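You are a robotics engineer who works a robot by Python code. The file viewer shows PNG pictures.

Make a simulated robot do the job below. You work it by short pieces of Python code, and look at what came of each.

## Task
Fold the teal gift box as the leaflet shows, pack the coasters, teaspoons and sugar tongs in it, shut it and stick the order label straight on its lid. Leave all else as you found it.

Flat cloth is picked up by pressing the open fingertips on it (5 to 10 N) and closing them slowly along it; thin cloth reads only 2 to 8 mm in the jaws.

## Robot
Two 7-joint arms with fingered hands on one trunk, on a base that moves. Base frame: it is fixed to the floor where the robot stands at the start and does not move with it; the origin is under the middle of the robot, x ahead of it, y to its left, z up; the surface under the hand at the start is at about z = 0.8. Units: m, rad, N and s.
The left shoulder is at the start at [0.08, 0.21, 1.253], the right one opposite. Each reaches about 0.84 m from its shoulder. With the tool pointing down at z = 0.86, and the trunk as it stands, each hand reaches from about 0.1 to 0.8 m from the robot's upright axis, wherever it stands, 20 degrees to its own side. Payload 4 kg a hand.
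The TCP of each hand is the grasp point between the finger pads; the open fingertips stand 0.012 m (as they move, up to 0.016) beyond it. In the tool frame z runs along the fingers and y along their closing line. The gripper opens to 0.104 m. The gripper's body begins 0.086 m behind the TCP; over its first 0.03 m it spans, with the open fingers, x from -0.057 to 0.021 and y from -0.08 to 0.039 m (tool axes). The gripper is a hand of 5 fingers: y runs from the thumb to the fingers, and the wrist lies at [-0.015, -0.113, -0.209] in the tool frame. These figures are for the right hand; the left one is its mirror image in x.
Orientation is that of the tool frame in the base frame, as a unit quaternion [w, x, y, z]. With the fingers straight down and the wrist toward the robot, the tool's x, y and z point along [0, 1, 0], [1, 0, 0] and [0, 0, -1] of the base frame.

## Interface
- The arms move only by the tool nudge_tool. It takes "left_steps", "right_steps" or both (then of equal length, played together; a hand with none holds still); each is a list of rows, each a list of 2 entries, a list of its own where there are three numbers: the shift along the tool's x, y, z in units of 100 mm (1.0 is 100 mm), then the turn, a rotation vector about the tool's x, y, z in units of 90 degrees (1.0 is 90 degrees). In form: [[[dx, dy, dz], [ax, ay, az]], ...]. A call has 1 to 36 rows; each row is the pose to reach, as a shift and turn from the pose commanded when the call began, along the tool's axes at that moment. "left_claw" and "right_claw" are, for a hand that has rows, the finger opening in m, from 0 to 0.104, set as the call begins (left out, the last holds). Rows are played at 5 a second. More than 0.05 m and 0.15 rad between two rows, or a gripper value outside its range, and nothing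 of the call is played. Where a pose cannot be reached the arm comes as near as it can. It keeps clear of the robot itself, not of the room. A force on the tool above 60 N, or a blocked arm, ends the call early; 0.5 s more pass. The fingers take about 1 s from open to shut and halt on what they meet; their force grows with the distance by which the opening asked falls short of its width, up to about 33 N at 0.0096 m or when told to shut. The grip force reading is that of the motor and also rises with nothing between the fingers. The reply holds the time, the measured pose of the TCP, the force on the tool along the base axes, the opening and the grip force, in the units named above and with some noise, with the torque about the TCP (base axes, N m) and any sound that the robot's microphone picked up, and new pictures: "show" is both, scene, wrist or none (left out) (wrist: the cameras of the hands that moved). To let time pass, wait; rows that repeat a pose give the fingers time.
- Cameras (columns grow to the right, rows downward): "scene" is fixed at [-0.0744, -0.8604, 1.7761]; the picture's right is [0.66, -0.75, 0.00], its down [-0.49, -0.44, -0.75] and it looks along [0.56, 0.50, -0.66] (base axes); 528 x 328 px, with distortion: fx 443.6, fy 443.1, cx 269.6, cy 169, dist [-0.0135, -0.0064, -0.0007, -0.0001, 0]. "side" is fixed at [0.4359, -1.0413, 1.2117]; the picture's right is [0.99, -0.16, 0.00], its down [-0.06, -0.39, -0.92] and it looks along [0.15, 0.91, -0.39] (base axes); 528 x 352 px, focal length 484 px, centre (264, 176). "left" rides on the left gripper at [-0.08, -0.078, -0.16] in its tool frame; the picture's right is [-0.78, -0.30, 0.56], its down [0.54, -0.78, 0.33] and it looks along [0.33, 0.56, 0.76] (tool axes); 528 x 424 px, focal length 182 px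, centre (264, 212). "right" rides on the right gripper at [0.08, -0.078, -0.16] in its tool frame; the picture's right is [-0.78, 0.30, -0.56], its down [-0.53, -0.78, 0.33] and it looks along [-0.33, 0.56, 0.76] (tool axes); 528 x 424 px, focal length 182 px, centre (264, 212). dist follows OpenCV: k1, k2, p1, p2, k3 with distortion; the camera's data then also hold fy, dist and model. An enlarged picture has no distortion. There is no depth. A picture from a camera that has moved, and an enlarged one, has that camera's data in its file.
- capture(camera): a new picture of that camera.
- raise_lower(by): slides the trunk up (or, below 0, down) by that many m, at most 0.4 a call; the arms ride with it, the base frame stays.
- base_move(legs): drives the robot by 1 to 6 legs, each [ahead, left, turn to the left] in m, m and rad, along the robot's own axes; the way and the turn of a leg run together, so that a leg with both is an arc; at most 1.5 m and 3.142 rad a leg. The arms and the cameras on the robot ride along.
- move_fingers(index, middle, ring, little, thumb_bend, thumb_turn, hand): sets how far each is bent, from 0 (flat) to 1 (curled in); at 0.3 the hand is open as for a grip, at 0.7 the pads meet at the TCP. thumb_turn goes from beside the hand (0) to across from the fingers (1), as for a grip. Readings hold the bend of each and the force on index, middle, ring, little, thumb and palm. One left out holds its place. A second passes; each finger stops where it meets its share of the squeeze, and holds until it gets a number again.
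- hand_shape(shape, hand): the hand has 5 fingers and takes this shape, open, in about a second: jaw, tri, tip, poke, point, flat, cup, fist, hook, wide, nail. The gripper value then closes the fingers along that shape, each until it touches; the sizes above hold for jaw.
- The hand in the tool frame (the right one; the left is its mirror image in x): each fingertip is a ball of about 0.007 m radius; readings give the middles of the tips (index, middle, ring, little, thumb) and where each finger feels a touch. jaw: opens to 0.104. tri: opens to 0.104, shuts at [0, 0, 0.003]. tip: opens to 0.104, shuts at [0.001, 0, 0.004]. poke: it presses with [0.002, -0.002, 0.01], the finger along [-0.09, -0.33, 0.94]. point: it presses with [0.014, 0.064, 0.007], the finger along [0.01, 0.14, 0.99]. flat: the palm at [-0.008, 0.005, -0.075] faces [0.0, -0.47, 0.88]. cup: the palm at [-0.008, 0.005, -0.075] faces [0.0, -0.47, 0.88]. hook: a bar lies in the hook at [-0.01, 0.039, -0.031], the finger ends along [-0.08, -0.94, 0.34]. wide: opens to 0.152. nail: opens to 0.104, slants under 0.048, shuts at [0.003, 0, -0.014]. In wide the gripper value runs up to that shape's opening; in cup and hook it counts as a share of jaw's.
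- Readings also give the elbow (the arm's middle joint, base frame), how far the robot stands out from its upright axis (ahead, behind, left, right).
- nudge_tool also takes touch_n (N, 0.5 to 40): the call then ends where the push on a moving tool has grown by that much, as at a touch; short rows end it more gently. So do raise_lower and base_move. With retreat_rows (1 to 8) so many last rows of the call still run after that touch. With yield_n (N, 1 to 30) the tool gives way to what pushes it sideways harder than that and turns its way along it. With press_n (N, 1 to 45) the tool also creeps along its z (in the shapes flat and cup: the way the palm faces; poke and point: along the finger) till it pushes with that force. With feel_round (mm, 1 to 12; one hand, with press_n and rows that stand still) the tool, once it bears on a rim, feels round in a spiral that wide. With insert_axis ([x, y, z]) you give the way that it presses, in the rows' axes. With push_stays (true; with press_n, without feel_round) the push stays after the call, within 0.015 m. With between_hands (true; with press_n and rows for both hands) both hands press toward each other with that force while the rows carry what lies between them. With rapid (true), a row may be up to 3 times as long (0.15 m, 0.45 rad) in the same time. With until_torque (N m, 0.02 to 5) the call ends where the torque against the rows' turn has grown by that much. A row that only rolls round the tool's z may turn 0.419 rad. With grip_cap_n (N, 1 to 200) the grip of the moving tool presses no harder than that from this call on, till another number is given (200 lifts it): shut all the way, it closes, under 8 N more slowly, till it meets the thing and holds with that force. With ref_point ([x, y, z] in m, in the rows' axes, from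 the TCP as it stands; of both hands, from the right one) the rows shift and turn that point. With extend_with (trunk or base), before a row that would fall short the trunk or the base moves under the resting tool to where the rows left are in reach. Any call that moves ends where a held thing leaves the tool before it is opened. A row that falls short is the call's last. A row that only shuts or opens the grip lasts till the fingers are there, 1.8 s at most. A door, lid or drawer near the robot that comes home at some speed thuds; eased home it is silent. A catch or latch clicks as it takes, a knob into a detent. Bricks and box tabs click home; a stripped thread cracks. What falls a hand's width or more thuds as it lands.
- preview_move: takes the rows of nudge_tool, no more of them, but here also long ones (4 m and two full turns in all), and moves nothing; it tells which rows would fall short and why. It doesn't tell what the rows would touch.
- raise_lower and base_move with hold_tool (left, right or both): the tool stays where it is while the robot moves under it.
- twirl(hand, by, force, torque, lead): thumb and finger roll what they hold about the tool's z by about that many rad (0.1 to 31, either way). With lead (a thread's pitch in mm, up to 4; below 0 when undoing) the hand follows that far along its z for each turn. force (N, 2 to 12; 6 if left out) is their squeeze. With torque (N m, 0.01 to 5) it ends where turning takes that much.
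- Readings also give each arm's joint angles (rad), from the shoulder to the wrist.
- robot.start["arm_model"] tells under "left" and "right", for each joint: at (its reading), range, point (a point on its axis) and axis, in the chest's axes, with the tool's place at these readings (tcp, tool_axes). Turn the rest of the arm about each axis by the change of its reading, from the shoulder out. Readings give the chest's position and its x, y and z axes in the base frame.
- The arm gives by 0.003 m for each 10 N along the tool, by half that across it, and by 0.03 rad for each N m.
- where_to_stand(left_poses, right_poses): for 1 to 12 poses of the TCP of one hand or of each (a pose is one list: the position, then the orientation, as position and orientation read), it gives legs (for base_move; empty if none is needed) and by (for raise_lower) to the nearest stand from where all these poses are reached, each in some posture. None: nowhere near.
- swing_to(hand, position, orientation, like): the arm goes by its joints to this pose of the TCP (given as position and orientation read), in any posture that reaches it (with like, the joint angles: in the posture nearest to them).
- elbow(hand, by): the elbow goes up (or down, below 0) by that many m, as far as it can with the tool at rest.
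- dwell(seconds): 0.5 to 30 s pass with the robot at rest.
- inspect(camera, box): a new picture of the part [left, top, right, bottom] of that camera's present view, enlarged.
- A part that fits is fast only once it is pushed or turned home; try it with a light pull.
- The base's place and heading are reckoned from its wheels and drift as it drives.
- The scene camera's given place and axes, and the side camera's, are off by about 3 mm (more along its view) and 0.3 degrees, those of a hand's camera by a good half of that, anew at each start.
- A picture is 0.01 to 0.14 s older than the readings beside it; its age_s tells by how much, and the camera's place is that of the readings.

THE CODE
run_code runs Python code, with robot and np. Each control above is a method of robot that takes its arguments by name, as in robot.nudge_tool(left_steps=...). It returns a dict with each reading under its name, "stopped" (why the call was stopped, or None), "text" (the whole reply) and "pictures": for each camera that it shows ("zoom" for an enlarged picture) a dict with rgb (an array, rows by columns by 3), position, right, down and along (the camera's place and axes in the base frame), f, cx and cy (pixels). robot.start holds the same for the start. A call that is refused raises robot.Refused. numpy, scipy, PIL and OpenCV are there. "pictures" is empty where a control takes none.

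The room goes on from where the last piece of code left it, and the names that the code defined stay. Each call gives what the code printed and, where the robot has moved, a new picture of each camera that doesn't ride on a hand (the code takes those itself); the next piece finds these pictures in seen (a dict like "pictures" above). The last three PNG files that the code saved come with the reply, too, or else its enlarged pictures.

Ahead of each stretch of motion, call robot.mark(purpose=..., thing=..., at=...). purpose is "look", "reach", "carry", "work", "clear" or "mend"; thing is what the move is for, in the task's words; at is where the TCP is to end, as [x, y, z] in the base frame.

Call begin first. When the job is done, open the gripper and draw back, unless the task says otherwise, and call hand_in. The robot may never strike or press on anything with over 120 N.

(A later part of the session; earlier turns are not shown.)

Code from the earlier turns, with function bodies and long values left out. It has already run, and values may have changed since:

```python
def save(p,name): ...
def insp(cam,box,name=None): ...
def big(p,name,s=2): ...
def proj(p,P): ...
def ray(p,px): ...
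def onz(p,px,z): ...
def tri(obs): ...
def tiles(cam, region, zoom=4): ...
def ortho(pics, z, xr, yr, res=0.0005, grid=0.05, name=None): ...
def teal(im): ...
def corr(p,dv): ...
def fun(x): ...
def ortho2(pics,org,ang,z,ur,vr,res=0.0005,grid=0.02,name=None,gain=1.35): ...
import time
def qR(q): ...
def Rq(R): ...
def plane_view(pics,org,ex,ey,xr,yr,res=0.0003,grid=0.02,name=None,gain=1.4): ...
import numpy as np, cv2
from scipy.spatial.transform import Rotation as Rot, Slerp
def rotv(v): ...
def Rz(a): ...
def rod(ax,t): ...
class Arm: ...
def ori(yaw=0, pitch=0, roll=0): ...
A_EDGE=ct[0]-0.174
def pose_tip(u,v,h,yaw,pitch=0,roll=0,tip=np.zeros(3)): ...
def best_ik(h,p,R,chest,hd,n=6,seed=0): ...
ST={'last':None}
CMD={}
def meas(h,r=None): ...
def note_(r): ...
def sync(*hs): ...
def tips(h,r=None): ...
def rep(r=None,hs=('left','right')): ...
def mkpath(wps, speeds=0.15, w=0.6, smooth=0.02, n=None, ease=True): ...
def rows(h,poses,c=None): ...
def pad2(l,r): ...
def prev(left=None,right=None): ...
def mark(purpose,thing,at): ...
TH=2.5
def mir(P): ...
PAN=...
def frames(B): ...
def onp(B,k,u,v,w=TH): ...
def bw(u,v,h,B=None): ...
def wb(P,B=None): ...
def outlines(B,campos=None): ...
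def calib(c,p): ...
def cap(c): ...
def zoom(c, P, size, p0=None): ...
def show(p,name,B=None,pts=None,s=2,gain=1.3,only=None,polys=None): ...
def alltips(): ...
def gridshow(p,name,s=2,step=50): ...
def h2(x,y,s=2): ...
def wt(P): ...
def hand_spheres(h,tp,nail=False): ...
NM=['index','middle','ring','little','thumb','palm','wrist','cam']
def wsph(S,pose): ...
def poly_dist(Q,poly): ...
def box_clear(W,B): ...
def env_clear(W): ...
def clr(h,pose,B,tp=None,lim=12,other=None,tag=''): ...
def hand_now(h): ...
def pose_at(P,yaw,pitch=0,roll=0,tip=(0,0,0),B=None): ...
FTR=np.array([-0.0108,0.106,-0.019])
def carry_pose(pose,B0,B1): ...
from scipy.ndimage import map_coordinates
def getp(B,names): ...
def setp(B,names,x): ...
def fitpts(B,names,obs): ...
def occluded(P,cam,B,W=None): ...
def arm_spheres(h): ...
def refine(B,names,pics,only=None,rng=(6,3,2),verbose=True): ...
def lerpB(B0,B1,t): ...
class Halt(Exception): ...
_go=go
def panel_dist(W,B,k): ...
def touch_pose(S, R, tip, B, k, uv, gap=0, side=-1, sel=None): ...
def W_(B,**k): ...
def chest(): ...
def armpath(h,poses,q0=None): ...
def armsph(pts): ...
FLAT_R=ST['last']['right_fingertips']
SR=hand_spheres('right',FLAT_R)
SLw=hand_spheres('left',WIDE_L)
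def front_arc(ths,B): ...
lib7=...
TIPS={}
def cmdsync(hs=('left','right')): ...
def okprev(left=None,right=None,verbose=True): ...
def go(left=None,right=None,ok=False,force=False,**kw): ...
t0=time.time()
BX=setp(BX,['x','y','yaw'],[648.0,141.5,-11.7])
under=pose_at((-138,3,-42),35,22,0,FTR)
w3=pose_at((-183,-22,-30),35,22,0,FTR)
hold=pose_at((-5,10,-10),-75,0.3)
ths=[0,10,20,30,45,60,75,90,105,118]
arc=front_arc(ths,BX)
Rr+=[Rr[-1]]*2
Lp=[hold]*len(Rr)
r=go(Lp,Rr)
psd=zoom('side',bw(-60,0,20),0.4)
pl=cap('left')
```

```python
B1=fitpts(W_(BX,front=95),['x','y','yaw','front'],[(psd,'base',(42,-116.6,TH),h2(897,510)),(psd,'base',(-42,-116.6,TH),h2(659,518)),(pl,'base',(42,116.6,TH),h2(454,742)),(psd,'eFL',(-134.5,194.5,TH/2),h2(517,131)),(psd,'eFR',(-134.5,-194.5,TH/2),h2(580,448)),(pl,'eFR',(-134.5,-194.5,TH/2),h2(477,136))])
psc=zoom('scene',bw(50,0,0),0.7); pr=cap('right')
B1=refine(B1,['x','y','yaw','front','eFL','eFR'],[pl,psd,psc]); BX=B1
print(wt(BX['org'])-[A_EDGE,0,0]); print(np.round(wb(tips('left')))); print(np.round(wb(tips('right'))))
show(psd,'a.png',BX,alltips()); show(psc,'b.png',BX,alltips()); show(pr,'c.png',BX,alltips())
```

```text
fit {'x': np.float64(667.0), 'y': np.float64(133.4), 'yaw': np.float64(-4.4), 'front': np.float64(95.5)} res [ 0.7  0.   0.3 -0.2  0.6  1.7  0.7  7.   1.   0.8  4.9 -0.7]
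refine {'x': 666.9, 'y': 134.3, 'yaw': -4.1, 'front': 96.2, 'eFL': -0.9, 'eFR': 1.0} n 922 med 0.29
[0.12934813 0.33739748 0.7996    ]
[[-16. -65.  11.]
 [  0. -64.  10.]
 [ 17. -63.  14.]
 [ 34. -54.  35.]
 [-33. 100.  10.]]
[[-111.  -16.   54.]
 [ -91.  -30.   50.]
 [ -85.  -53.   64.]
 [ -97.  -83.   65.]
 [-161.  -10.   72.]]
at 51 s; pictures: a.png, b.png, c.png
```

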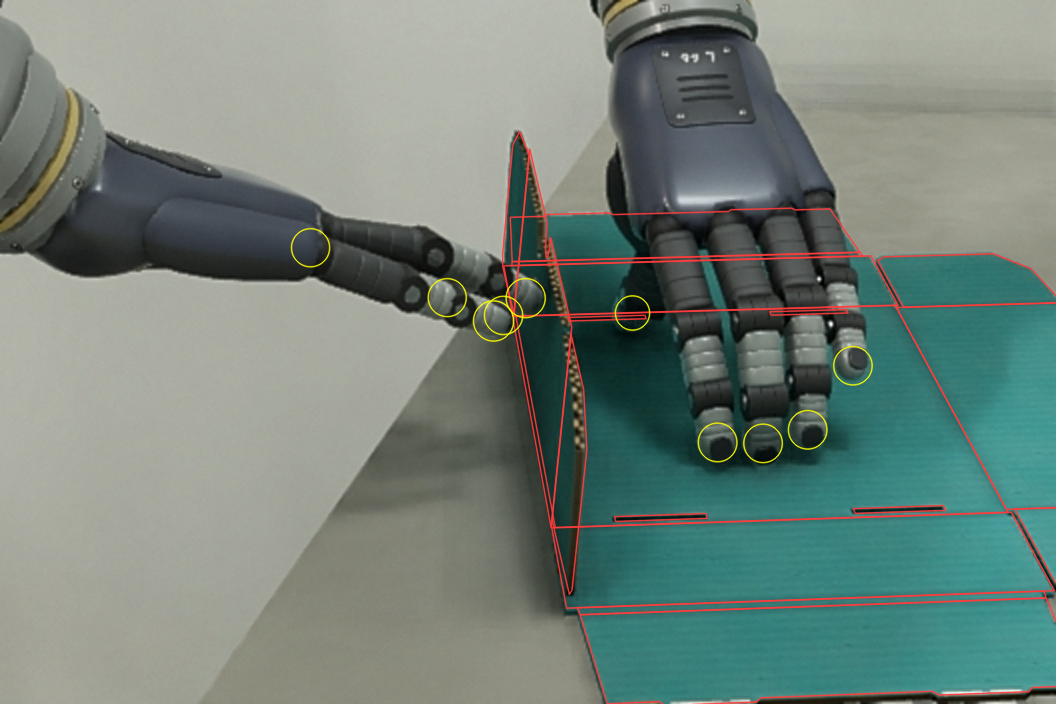

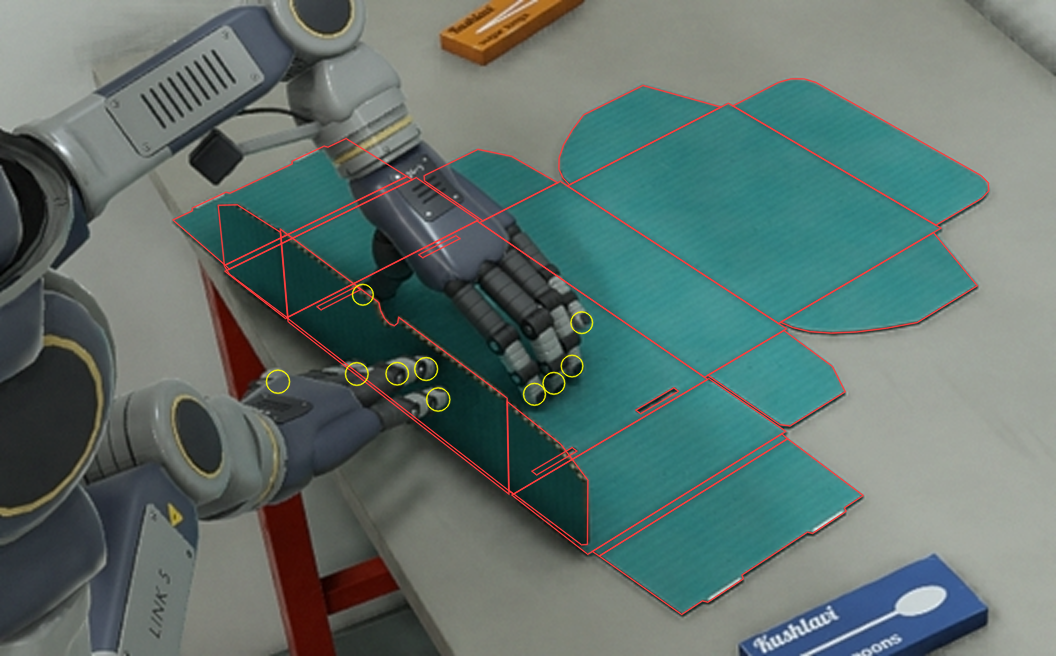

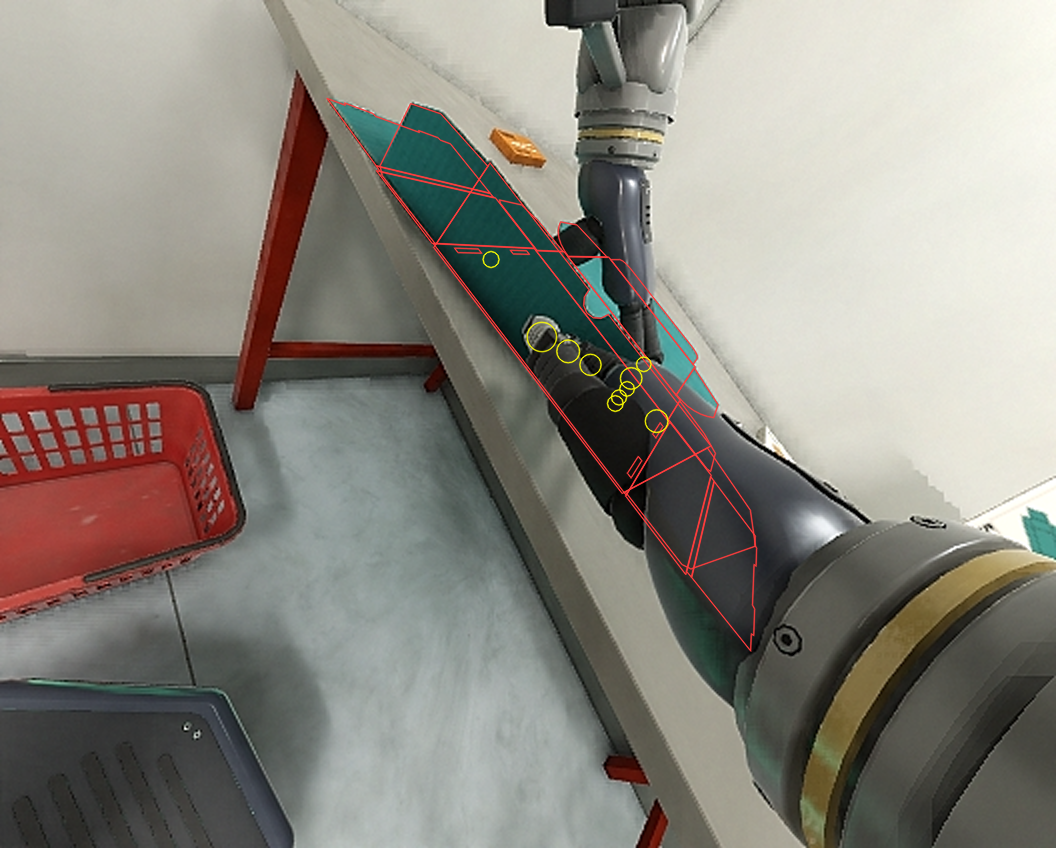

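```python
def fpose(th,B,gap=0,v=-15,r=55,yaw=22,pitch=18):
    return touch_pose(SR,ori(B['yaw']+yaw,pitch),FTR,W_(B,front=th),'front',(-79.3-r,v),gap)[0]
pb_=fpose(55,BX,0,-25,yaw=26)
Rr=mkpath([CMD['right'],fpose(75,BX,0,-28,yaw=27,pitch=15),pb_],0.05,smooth=0.004); Rr+=[Rr[-1]]*2
mark('work','teal gift box',pb_[0])
r=go(None,Rr)
print(r.get('right_touch'),[l for l in r['text'].split('\n') if 'mean' in l])
psd=zoom('side',bw(-60,0,20),0.4); pl=cap('left')
show(psd,'a.png',W_(BX,front=70),alltips())
```

```text
right rows 8 err mm [-0.4  0.5  0.2] deg [0.1 0.  0.2]
t 52.6 stopped None
  right p [0.4535 0.0931 0.7893] F [-0.8, -0.2, -2.5] w 0.0001 ff [0.1, 0.0, 1.5, 0.0, 0.1, 0.1] q [-0.35 -0.21 -0.68  1.63 -0.78 -0.68  0.82]
  > right joints allow a turn about the tool's z of: [1.222, -3.665]
[None, None, [-0.0369, 0.1027, -0.0233], None, None] ['left_mean force: [0.44, 0.69, 9.85]', 'right_mean force: [-1.11, -0.47, -0.78]']
at 53 s; pictures: scene, side, a.png
```

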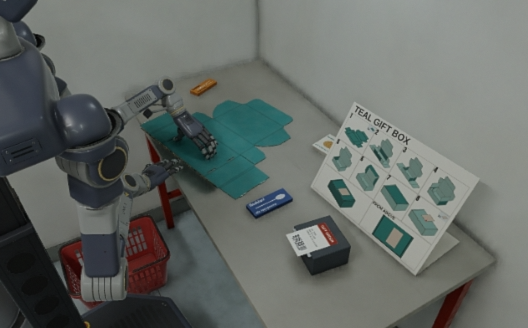

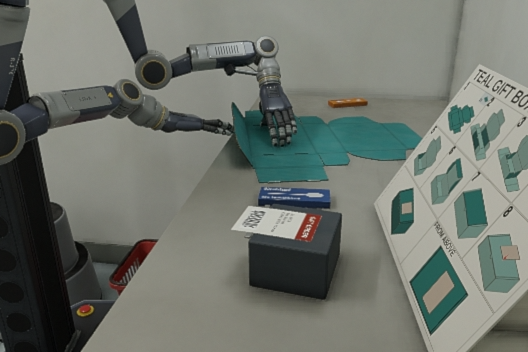

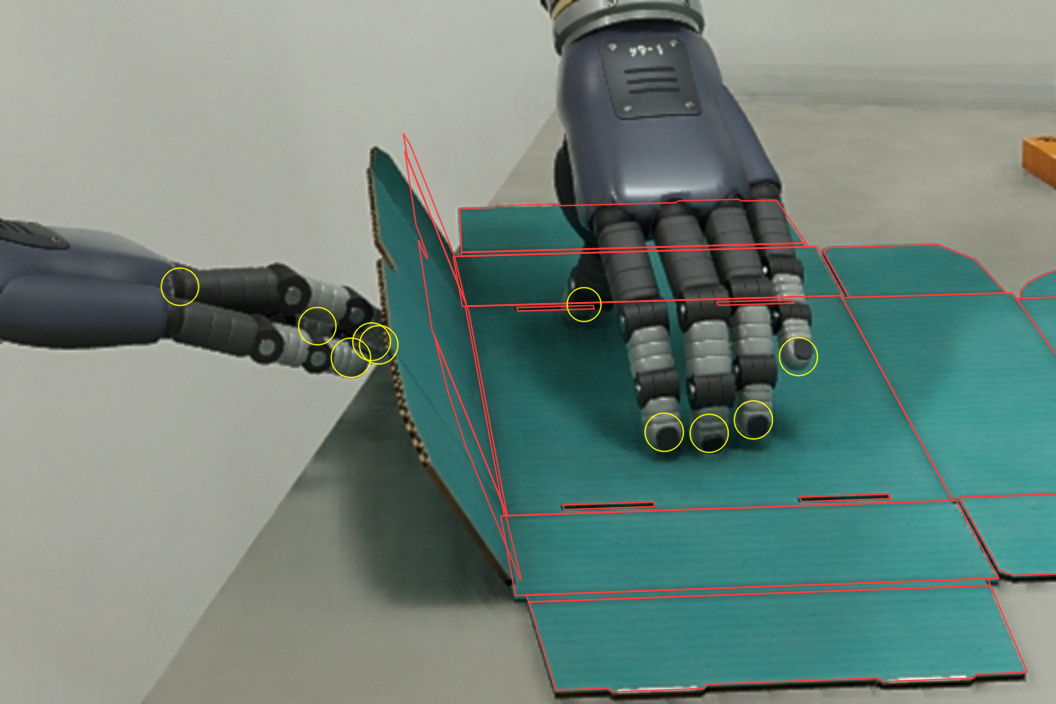

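```python
pb_=fpose(22,BX,0,-20,yaw=26,r=60,pitch=22)
clr('right',pb_,W_(BX,front=22),lim=20)
p,R=CMD['left']
hold=pose_at((45,10,-11),-80,0.3)
Lp=mkpath([CMD['left'],(p+[0,0,0.014],R),pose_at((45,10,3),-80,0.8),hold],[0.04,0.08,0.03],smooth=0.004)
Rr=mkpath([CMD['right'],fpose(38,BX,0,-22,yaw=26,r=58,pitch=20),pb_],0.06,smooth=0.004,n=4)
Lp=[CMD['left']]*2+Lp
mark('mend','teal gift box',hold[0])
r=go(Lp,Rr)
print(r.get('left_touch'),r.get('right_touch'))
psd=zoom('side',bw(-60,0,20),0.4); pl=cap('left')
best=[]
for th in (30,36,42,48):
    BX=refine(W_(BX,front=th),['x','y','yaw','front'],[psd,pl])
show(psd,'a.png',BX,alltips())
```

```text
front:ring -0 table:middle 0
left rows 12 err mm [ 1.1 -0.5  5.2] deg [-0.5 -0.2 -0.1]
right rows 12 err mm [-2.5 -0.1 -1.1] deg [-0.3  0.  -0.1]
t 55.9 stopped None
  left p [0.7136 0.1405 0.7938] F [-2.3, 1.6, 10.3] w 0.1514 ff [0.0, 5.2, 0.2, 0.0, 4.4, 0.0] q [ 0.24  0.65  0.01  0.85  0.66 -1.49 -1.59]
  right p [0.4349 0.1004 0.7529] F [-0.1, 0.6, 0.2] w 0.0001 ff [0.1, 0.0, 0.0, 0.1, 0.1, 0.1] q [-0.34 -0.25 -0.74  1.49 -1.14 -0.57  1.18]
  > left joints allow a turn about the tool's z of: [0.698, -3.491]
  > right joints allow a turn about the tool's z of: [1.92, -0.175]
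[None, [0.0089, 0.088, -0.0066], None, None, [-0.0011, -0.0847, -0.0098]] None
refine {'x': 666.4, 'y': 132.2, 'yaw': -4.1, 'front': 31.3} n 361 med 0.45
refine {'x': 666.4, 'y': 132.1, 'yaw': -4.1, 'front': 41.3} n 378 med 0.44
refine {'x': 666.5, 'y': 132.0, 'yaw': -4.1, 'front': 45.6} n 441 med 0.44
refine {'x': 666.5, 'y': 132.0, 'yaw': -4.2, 'front': 45.6} n 440 med 0.44
at 56 s; pictures: scene, side, a.png
```

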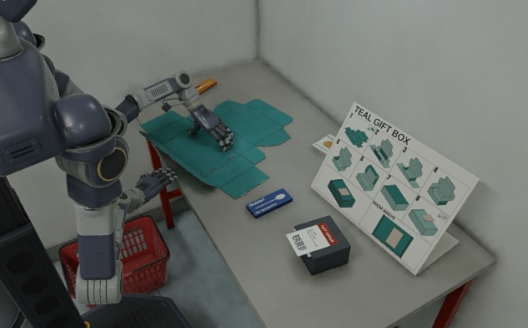

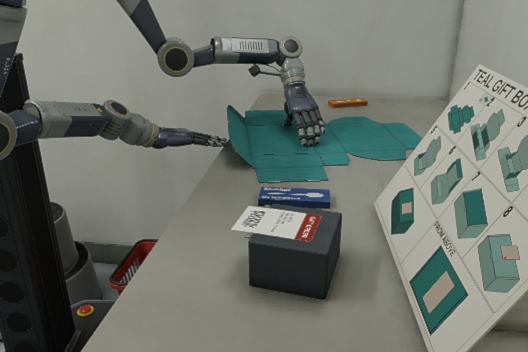

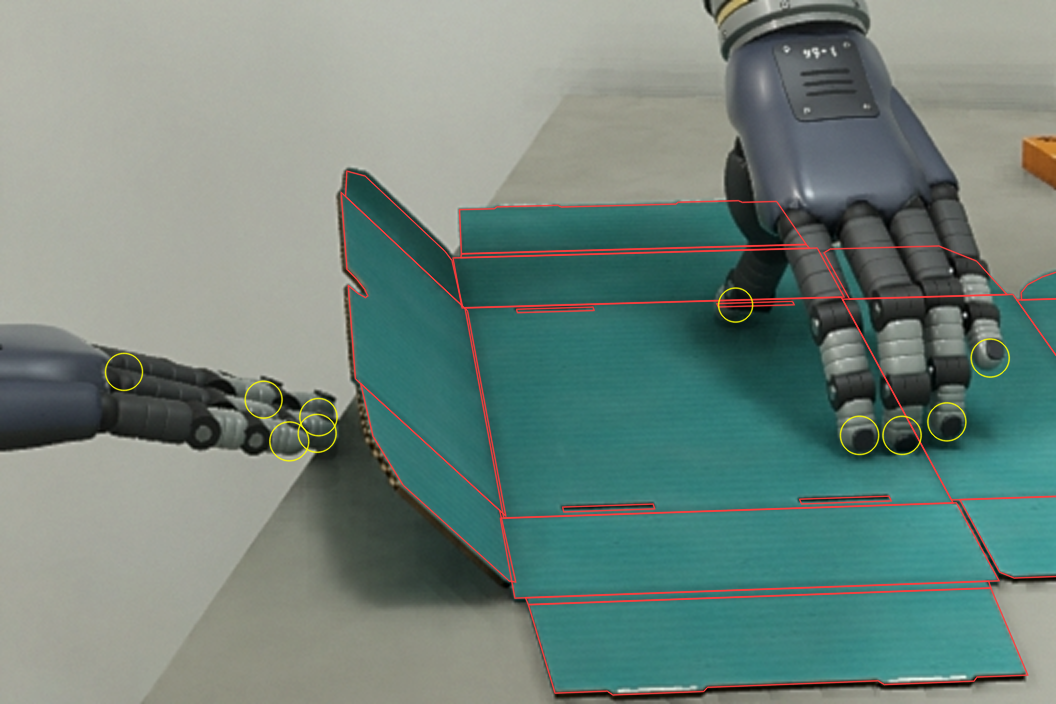

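```python
hold=pose_at((45,10,-16),-80,0.3)
WL=np.vstack([wsph(SLw,meas('left')),arm_spheres('left')])
ths=[42,55,70,85,100,115,128,140]
def fp2(th,B=None,gap=0): return fpose(th,B or BX,gap,v=np.interp(th,[45,140],[-15,-15]),r=58,yaw=np.interp(th,[45,100],[24,17]),pitch=np.interp(th,[45,90,140,170],[22,15,-2,-12]))
arc=[fp2(t) for t in ths]
for th,pose in zip(ths+[155,170],arc+[fp2(155),fp2(170)]): clr('right',pose,W_(BX,front=th),lim=12,other=WL,tag='%d %s'%(th,np.round(wb(pose[0]+pose[1]@FTR))))
clr('left',meas('left'),W_(BX,front=170),lim=30)
Rr=mkpath([CMD['right']]+arc,0.06,smooth=0.004); Rr+=[Rr[-1]]*3
Lp=[pose_at((45,10,-14),-80,0.3)]+[hold]*(len(Rr)-1)
mark('work','teal gift box',arc[-1][0])
r=go(Lp,Rr)
print(r.get('left_touch'),r.get('right_touch'),[l for l in r['text'].split('\n') if 'mean' in l])
psd=zoom('side',bw(-60,0,20),0.4); pl=cap('left')
for th in (128,134,140): B1=refine(W_(BX,front=th),['x','y','yaw','front'],[psd,pl])
show(psd,'a.png',B1,alltips())
```

```text
Traceback (most recent call last):
  File "code48", line 6, in <module>
    for th,pose in zip(ths+[155,170],arc+[fp2(155),fp2(170)]): clr('right',pose,W_(BX,front=th),lim=12,other=WL,tag='%d %s'%(th,np.round(wb(pose[0]+pose[1]@FTR))))
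                                                               ~~~^^^^^^^^^^^^^^^^^^^^^^^^^^^^^^^^^^^^^^^^^^^^^^^^^^^^^^^^^^^^^^^^^^^^^^^^^^^^^^^^^^^^^^^^^^^^^^^^^
IndexError: list index out of range
at 56 s; pictures: none, as the robot has not moved
```

```python
NM.append('arm')
for th,pose in zip(ths+[155,170],arc+[fp2(155),fp2(170)]): clr('right',pose,W_(BX,front=th),lim=12,other=WL,tag='%d %s'%(th,np.round(wb(pose[0]+pose[1]@FTR))))
clr('left',meas('left'),W_(BX,front=170),lim=30)
```

```text
42 [-129.  -15.   33.] front:ring 5
55 [-120.  -15.   44.] front:middle 4
70 [-107.  -15.   53.] front:middle 2
85 [-93. -15.  58.] front:middle 1
100 [-77. -15.  60.] OTHER-arm:cam -6 front:middle 0
115 [-62. -15.  57.] OTHER-arm:cam -23 front:middle -1
128 [-50. -15.  52.] OTHER-arm:cam -32 front:middle -1
140 [-40. -15.  45.] OTHER-arm:cam -35 front:middle -2
155 [-30. -15.  33.] OTHER-arm:cam -35 front:middle -2
170 [-24. -15.  20.] OTHER-arm:cam -35 front:middle -3 base:middle 6 table:middle 9
 base:middle -1 table:middle 2 back:ring 3 sideL:thumb 22
at 56 s; pictures: none, as the robot has not moved
```

```python
print(ST['last']['right_fingertips'])
SR=hand_spheres('right',ST['last']['right_fingertips'])
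def fp2(th,B=None,gap=0): return fpose(th,B or BX,gap,v=np.interp(th,[45,110],[-20,-50]),r=56,yaw=np.interp(th,[45,100],[25,27]),pitch=np.interp(th,[45,90,140,170],[22,16,2,-8]))
arc=[fp2(t) for t in ths]
bad_=False
for th,pose in zip(ths+[155,170],arc+[fp2(155),fp2(170)]): clr('right',pose,W_(BX,front=th),lim=12,other=WL,tag='%d %s'%(th,np.round(wb(pose[0]+pose[1]@FTR))))
Rr=mkpath([CMD['right']]+arc,0.06,smooth=0.004); Rr+=[Rr[-1]]*3
Lp=[pose_at((45,10,-14),-80,0.3)]+[hold]*(len(Rr)-1)
print(okprev(Lp,Rr))
```

```text
[[0.0112, 0.0938, -0.0212], [-0.0115, 0.1037, -0.0146], [-0.0321, 0.0943, -0.0202], [-0.0549, 0.0765, -0.0358], [0.0399, 0.0569, -0.0475]]
42 [-124.  -20.   35.] front:ring 0
55 [-116.  -25.   44.] front:ring 0
70 [-105.  -32.   52.] front:ring 0
85 [-92. -38.  56.] front:middle 0
100 [-78. -45.  58.] front:middle 0
115 [-64. -50.  56.] front:middle 0
128 [-53. -50.  52.] front:middle 0
140 [-43. -50.  45.] front:middle 0
155 [-33. -50.  35.] front:middle 0
170 [-26. -50.  23.] front:middle 0 base:middle 9 table:middle 12
True
at 56 s; pictures: scene, side
```

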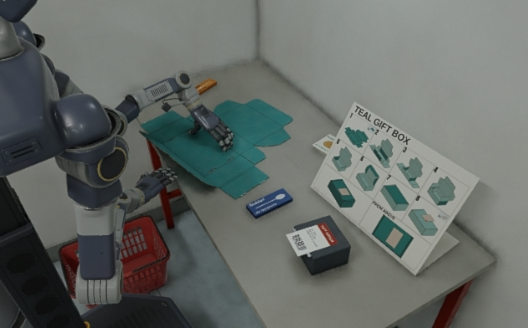

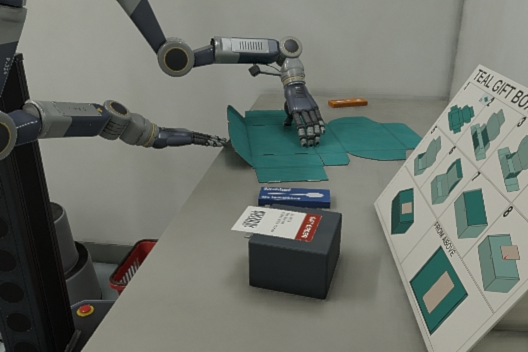

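```python
mark('work','teal gift box',arc[-1][0])
r=go(Lp,Rr)
def means(r): print([l for l in r['text'].split('\n') if 'mean' in l or '_touch' in l])
means(r)
psd=zoom('side',bw(-60,0,20),0.4); pl=cap('left')
for th in (128,134,140): B1=refine(W_(BX,front=th),['x','y','yaw','front'],[psd,pl])
print(np.round(wb(tips('right'),B1)))
show(psd,'a.png',B1,alltips())
```

```text
left rows 15 err mm [ 3.8 -0.5 10.8] deg [-0.3 -0.9  0.5]
right rows 15 err mm [-1.6  1.7  1.1] deg [ 0.1 -0.5  0.5]
t 59.4 stopped None
  left p [0.7159 0.1382 0.7944] F [1.5, -0.1, 18.0] w 0.1514 ff [0.2, 8.9, 0.0, 0.0, 9.3, 0.0] q [ 0.24  0.65  0.01  0.85  0.66 -1.48 -1.58]
  right p [0.5169 0.0561 0.8235] F [-2.8, 0.5, 0.8] w 0.0001 ff [0.0, 2.7, 0.1, 0.0, 0.0, 0.0] q [-0.32  0.1  -0.55  1.68 -0.16 -1.1   0.33]
  > left joints allow a turn about the tool's z of: [0.698, -3.491]
  > right joints allow a turn about the tool's z of: [2.967, -3.491]
['left_mean force: [0.73, 0.01, 18.66]', 'left_touch: [-, [0.0083, 0.0892, -0.0084], -, -, [-0.0007, -0.0838, -0.0097]]', 'right_mean force: [-3.47, 0.36, 0.76]', 'right_touch: [-, [-0.0145, 0.1134, -0.0195], -, -, -]']
refine {'x': 668.7, 'y': 130.4, 'yaw': -3.3, 'front': 130.6} n 420 med 0.41
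refine {'x': 668.7, 'y': 130.5, 'yaw': -3.3, 'front': 130.8} n 421 med 0.42
refine {'x': 668.5, 'y': 130.2, 'yaw': -3.2, 'front': 135.5} n 434 med 0.44
[[ -70.  -31.   49.]
 [ -49.  -45.   50.]
 [ -45.  -69.   52.]
 [ -56.  -98.   63.]
 [-116.  -22.   74.]]
at 59 s; pictures: scene, side, a.png
```

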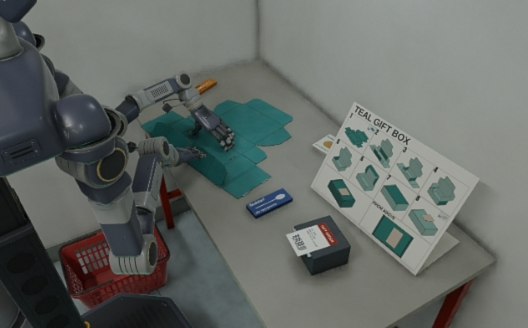

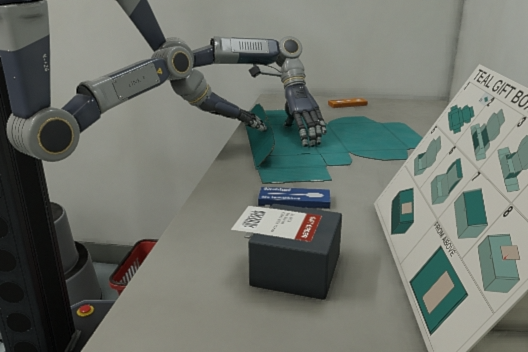

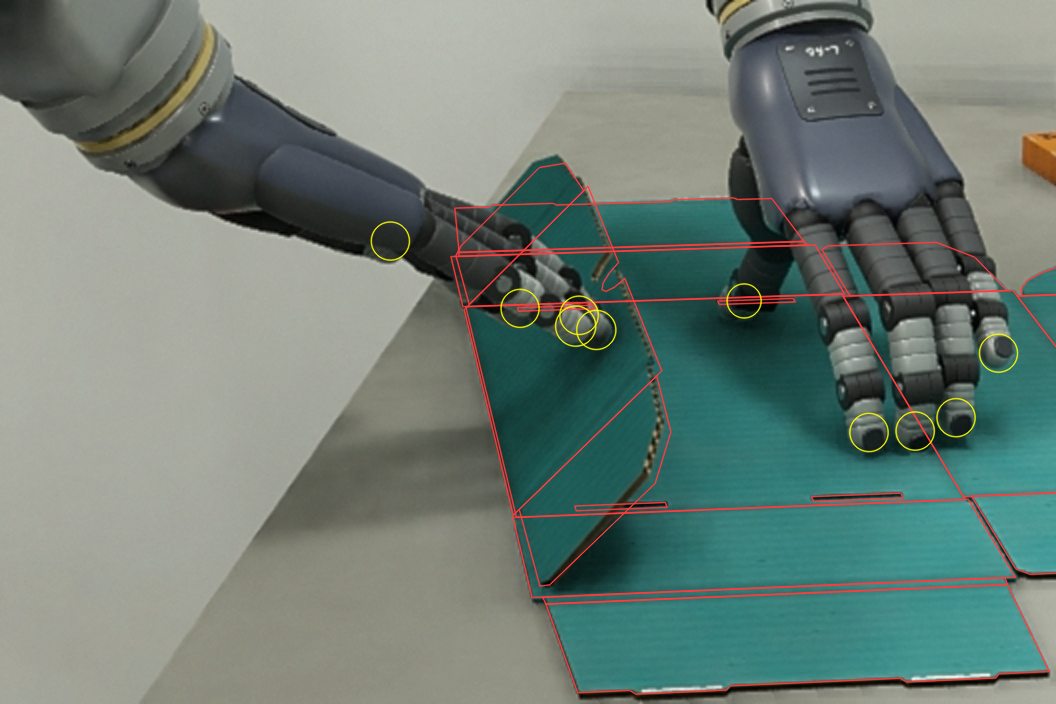

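```python
BX=refine(W_(B1,front=130.7),['x','y','yaw','front'],[psd,pl])
r=note_(robot.dwell(seconds=1.5)); rep(r,['right']); means(r); print(r['right_fingertips'])
psd=zoom('side',bw(-60,0,20),0.4); pl=cap('left')
BX=refine(BX,['x','y','yaw','front'],[psd,pl])
```

```text
refine {'x': 668.6, 'y': 129.8, 'yaw': -3.2, 'front': 132.1} n 425 med 0.46
t 60.9 stopped None
  right p [0.5164 0.0555 0.824 ] F [-1.9, 0.1, 3.2] w 0.0001 ff [0.1, 2.6, 0.1, 0.0, 0.0, 0.1] q [-0.32  0.09 -0.55  1.68 -0.18 -1.1   0.34]
['left_mean force: [1.43, 0.11, 18.41]', 'left_touch: [-, [0.0078, 0.0878, -0.0076], -, -, [0.0002, -0.0841, -0.011]]', 'right_mean force: [-2.21, -0.41, 1.72]', 'right_touch: [-, [-0.0153, 0.1152, -0.0196], -, -, -]']
[[0.0112, 0.0937, -0.0205], [-0.0113, 0.1068, -0.0216], [-0.0336, 0.0982, -0.0239], [-0.0549, 0.0765, -0.0358], [0.0399, 0.0569, -0.0475]]
refine {'x': 669.8, 'y': 130.6, 'yaw': -3.4, 'front': 133.4} n 513 med 0.45
at 61 s; pictures: scene, side, 275_zoom.png
```

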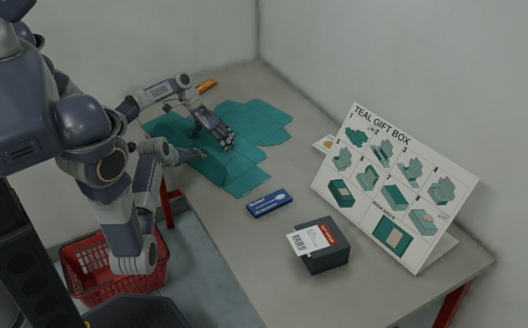

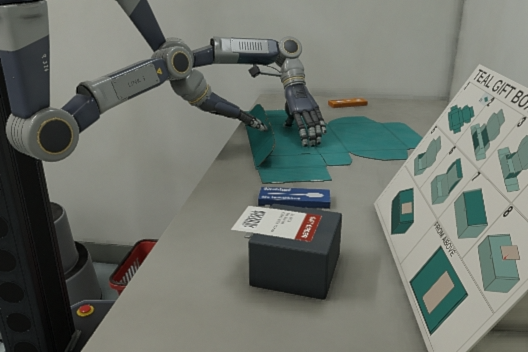

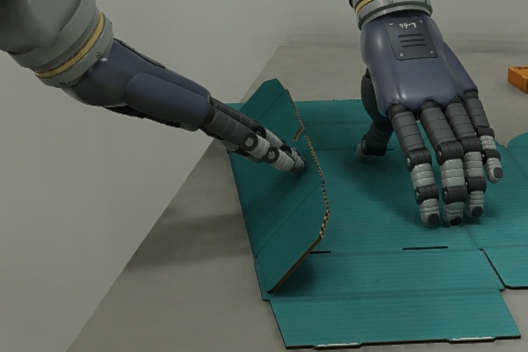

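```python
SR=hand_spheres('right',FLAT_R)
pb_=fpose(68,BX,0,-60,r=58,yaw=30,pitch=14)
Rr=mkpath([CMD['right'],fpose(115,BX,0,-52,r=56,yaw=27,pitch=6),fpose(92,BX,0,-55,r=57,yaw=28,pitch=10),pb_],0.07,smooth=0.004)
mark('clear','teal gift box',pb_[0])
r=go(None,Rr); means(r)
psd=zoom('side',bw(-60,0,20),0.4); pl=cap('left')
for th in (75,82,89,96): B1=refine(W_(BX,front=th),['x','y','yaw','front'],[psd,pl])
show(psd,'a.png',B1,alltips())
```

```text
right rows 6 err mm [ 0.6 -0.6  0.7] deg [-0.   0.1  0.1]
t 63.2 stopped None
  right p [0.462  0.0425 0.8067] F [0.3, 0.7, -0.4] w 0.0001 ff [0.1, 0.1, 0.0, 0.1, 0.0, 0.0] q [-0.32 -0.29 -0.48  1.8  -0.3  -0.67  0.23]
  > right joints allow a turn about the tool's z of: [1.92, -4.887]
['left_touch: [-, [0.008, 0.0867, -0.0061], -, -, [0.0009, -0.0839, -0.0109]]']
refine {'x': 669.0, 'y': 129.6, 'yaw': -3.2, 'front': 73.3} n 445 med 0.5
refine {'x': 669.0, 'y': 129.6, 'yaw': -3.2, 'front': 80.8} n 390 med 0.49
refine {'x': 669.1, 'y': 129.6, 'yaw': -3.2, 'front': 90.5} n 363 med 0.51
refine {'x': 669.1, 'y': 129.6, 'yaw': -3.2, 'front': 96.0} n 370 med 0.51
at 63 s; pictures: scene, side, a.png
```

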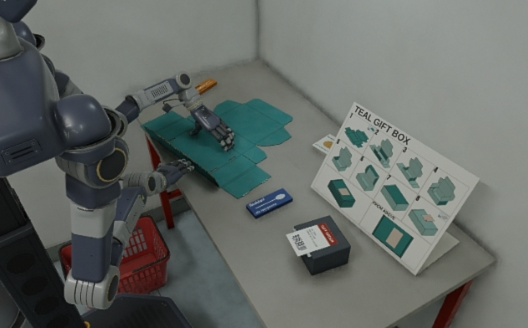

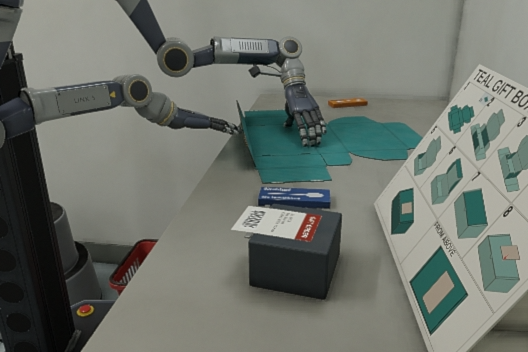

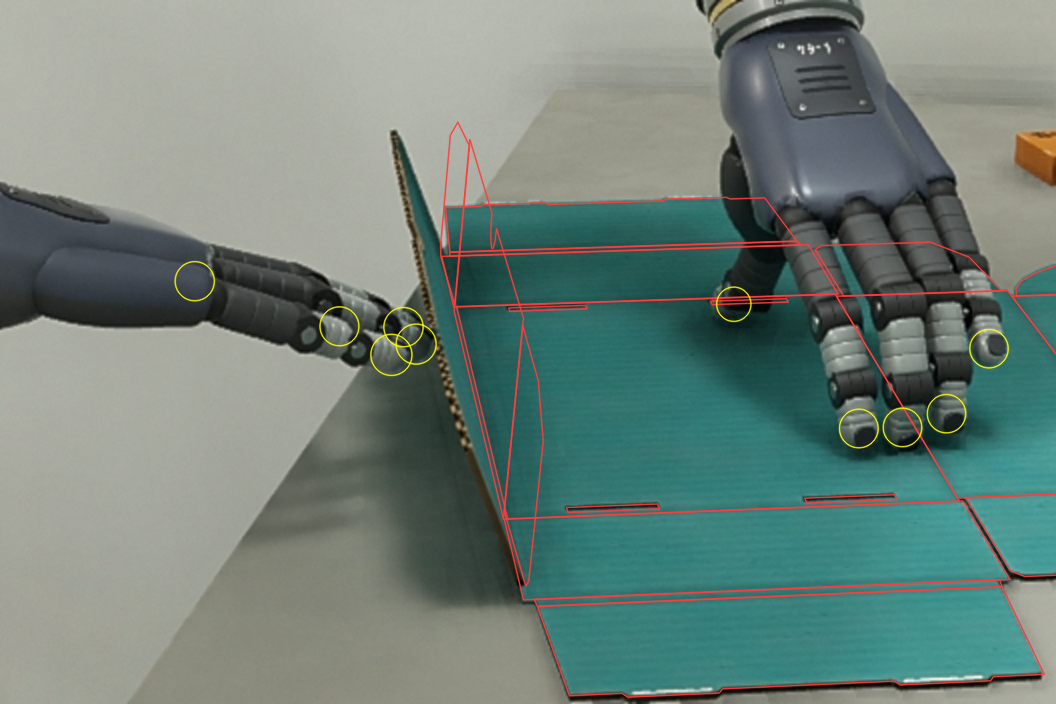

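```python
B1=fitpts(W_(BX,front=70),['front'],[(psd,'eFL',(-134.5,194.5,TH/2),h2(394,131)),(psd,'eFR',(-134.5,-194.5,TH/2),h2(466,446))])
BX=refine(B1,['x','y','yaw','front'],[psd,pl])
clr('right',meas('right'),BX,lim=12)
show(psd,'a.png',BX,alltips())
```

```text
fit {'front': np.float64(69.8)} res [1.9 6.6 1.3 1.8]
refine {'x': 669.6, 'y': 129.5, 'yaw': -3.4, 'front': 70.7} n 478 med 0.5
 front:ring 1 eFR:little 10
at 63 s; pictures: a.png
```

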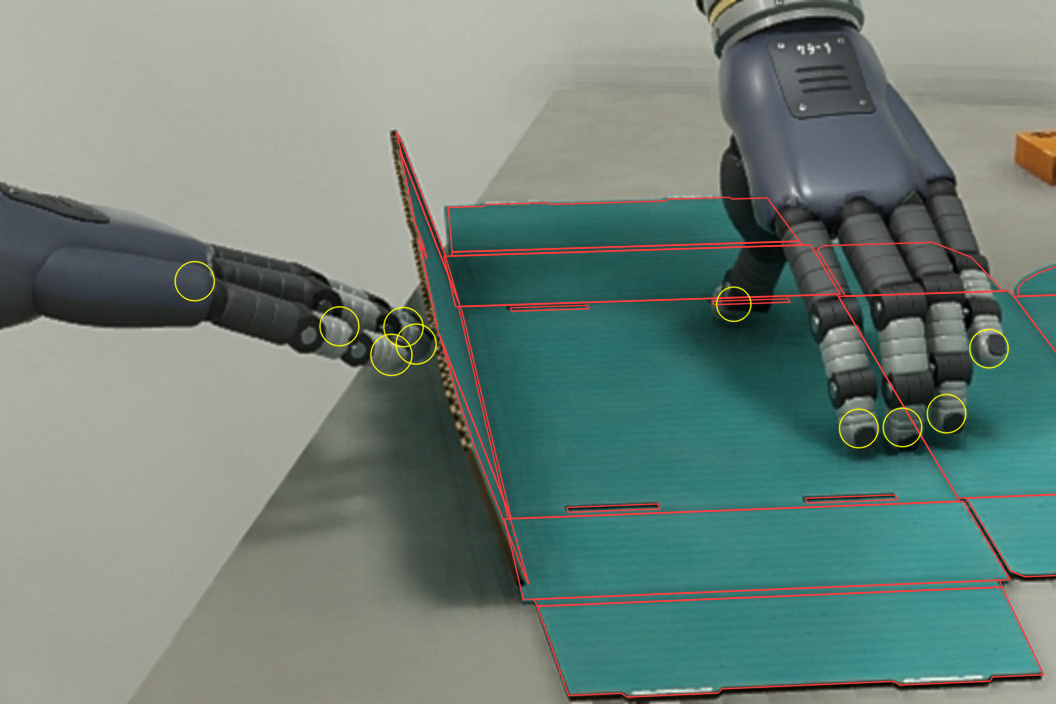

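```python
ths=[75,90,105,120,135,148,162]
arc=[fp2(t) for t in ths]
back=[fp2(140),fp2(115),fp2(95),fpose(78,BX,6,-62,r=60,yaw=30,pitch=14)]
Rr=mkpath([CMD['right']]+arc,0.08,smooth=0.004)+[arc[-1]]+mkpath([arc[-1]]+back,0.10,smooth=0.004)
print(len(Rr))
mark('work','teal gift box',back[-1][0])
r=go(None,Rr); means(r)
psd=zoom('side',bw(-60,0,20),0.4); pl=cap('left')
def scan(B,name,vals,pics,only):
    W=np.vstack([hand_now('left'),hand_now('right'),arm_spheres('left'),arm_spheres('right')]); sc=[]
    Gs=[]
    for p in pics:
        im=cv2.GaussianBlur(np.asarray(p['rgb']).astype(np.float32),(0,0),1.0); Gs.append(im)
    for a in vals:
        Bb=W_(B,**{name:a}); F=frames(Bb); tot=0;n=0
        for p,im in zip(pics,Gs):
            cam=np.asarray(p['position']); H,Wd=im.shape[:2]
            for k in only:
                R,t=F[k]; pl_=np.array(PAN[k][3],float); Q=[];D=[]
                for a_,b_ in zip(pl_,np.roll(pl_,-1,0)):
                    m=int(np.linalg.norm(b_-a_)/6)
                    for s in (np.arange(m)+.5)/max(m,1): Q.append([*(a_+(b_-a_)*s),TH/2]); D.append([*(b_-a_)/np.linalg.norm(b_-a_),0])
                P=t+np.array(Q)/1000@R.T; ok=(P-cam)@p['along']>0.03
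                if not ok.any(): continue
                P=P[ok]; D=np.array(D)[ok]
                uv=proj(p,P); tv=proj(p,P+0.001*D@R.T)-uv; nv=np.stack([-tv[:,1],tv[:,0]],-1); nv/=np.linalg.norm(nv,axis=1)[:,None]+1e-9
                ok=(uv[:,0]>5)&(uv[:,0]<Wd-6)&(uv[:,1]>5)&(uv[:,1]<H-6)&~occluded(P,cam,Bb,W)
                if not ok.any(): continue
                S=uv[ok][:,None]+np.arange(-3,3.1,1)[None,:,None]*nv[ok][:,None]
                C=np.stack([map_coordinates(im[...,c],[S[...,1],S[...,0]],order=1) for c in range(3)],-1); ch=C[...,1]-C[...,0]
                g=np.minimum((ch.max(1)-ch.min(1))+0.3*(C[...,1].max(1)-C[...,1].min(1)),25); tot+=g.sum(); n+=len(g)
        sc.append(tot/(n+15))
    sc=np.array(sc); i=sc.argmax(); print('scan',name,vals[i],round(sc[i],1),'median',round(np.median(sc),1)); return W_(B,**{name:float(vals[i])})
B1=scan(BX,'front',np.arange(60,110,1.5),[psd,pl],['front','eFL','eFR'])
BX=refine(B1,['x','y','yaw','front'],[psd,pl])
show(psd,'a.png',BX,alltips())
```

```text
16
right rows 16 err mm [ 1.3  0.2 -1.2] deg [-0.   0.1  0.2]
t 67.7 stopped None
  right p [0.4655 0.0398 0.8105] F [-0.1, 0.1, -0.3] w 0.0001 ff [0.1, 0.0, 0.0, 0.1, 0.1, 0.0] q [-0.27 -0.29 -0.49  1.82 -0.27 -0.68  0.17]
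  > right joints allow a turn about the tool's z of: [1.745, -4.887]
['left_touch: [-, [0.0076, 0.0859, -0.0055], -, -, [0.0002, -0.0832, -0.0101]]']
scan front 75.0 15.1 median 8.8
refine {'x': 668.9, 'y': 132.4, 'yaw': -3.4, 'front': 76.5} n 360 med 0.4
at 68 s; pictures: scene, side, a.png
```

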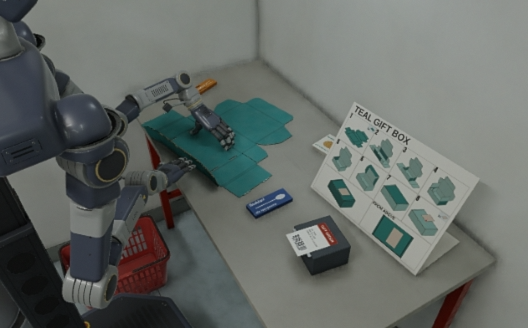

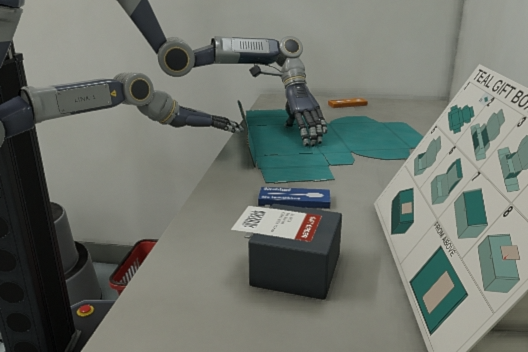

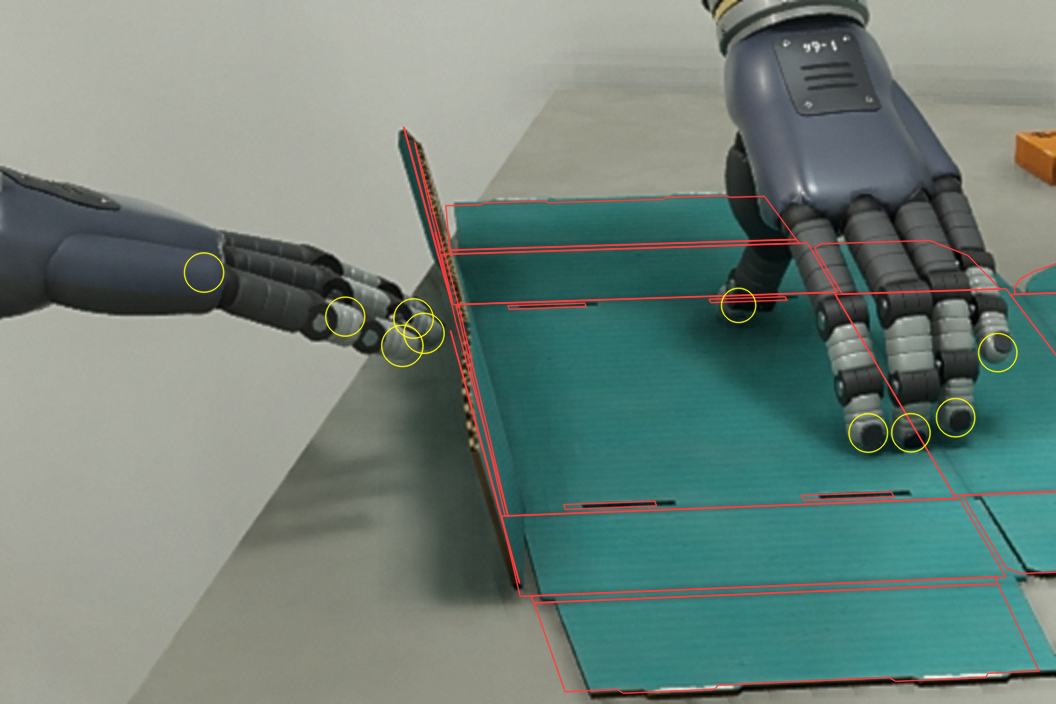

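```python
psc=zoom('scene',bw(-20,0,20),0.55); pr=cap('right')
B1=fitpts(BX,['x','y','yaw'],[(psd,'base',(42,-116.6,TH),h2(865,493)),(psd,'base',(-42,-116.6,TH),h2(629,504)),(psd,'base',(-42,116.6,TH),h2(559,305)),(psd,'innerR',(-73.5,-274,TH),h2(591,692))])
B1=refine(B1,['x','y','yaw'],[psd,pl,psc],only=['base','sideL','sideR','innerL','innerR','lid','tuck','dustR','dustL','eBR','eBL'])
B1=scan(B1,'front',np.arange(60,110,1.),[psd,pl,psc,pr],['front'])
for e in ('eFL','eFR'): B1=scan(B1,e,np.arange(-30,30,1.5),[psd,pl,psc,pr],[e])
BX=refine(B1,['x','y','yaw','front','eFL','eFR'],[psd,pl,psc])
show(psd,'a.png',BX,alltips()); show(psc,'b.png',BX,alltips()); show(pl,'c.png',BX,alltips())
```

```text
fit {'x': np.float64(674.8), 'y': np.float64(132.3), 'yaw': np.float64(-2.9)} res [ 0.4  0.7 -0.1  0.1 -0.3  0.2 -0.1 -0.7]
refine {'x': 674.8, 'y': 132.6, 'yaw': -2.9} n 588 med 0.25
scan front 77.0 16.4 median 9.5
scan eFL -6.0 19.4 median 10.3
scan eFR -6.0 15.8 median 7.6
refine {'x': 674.9, 'y': 132.6, 'yaw': -3.0, 'front': 77.2, 'eFL': -7.0, 'eFR': -5.1} n 841 med 0.26
at 68 s; pictures: a.png, b.png, c.png
```

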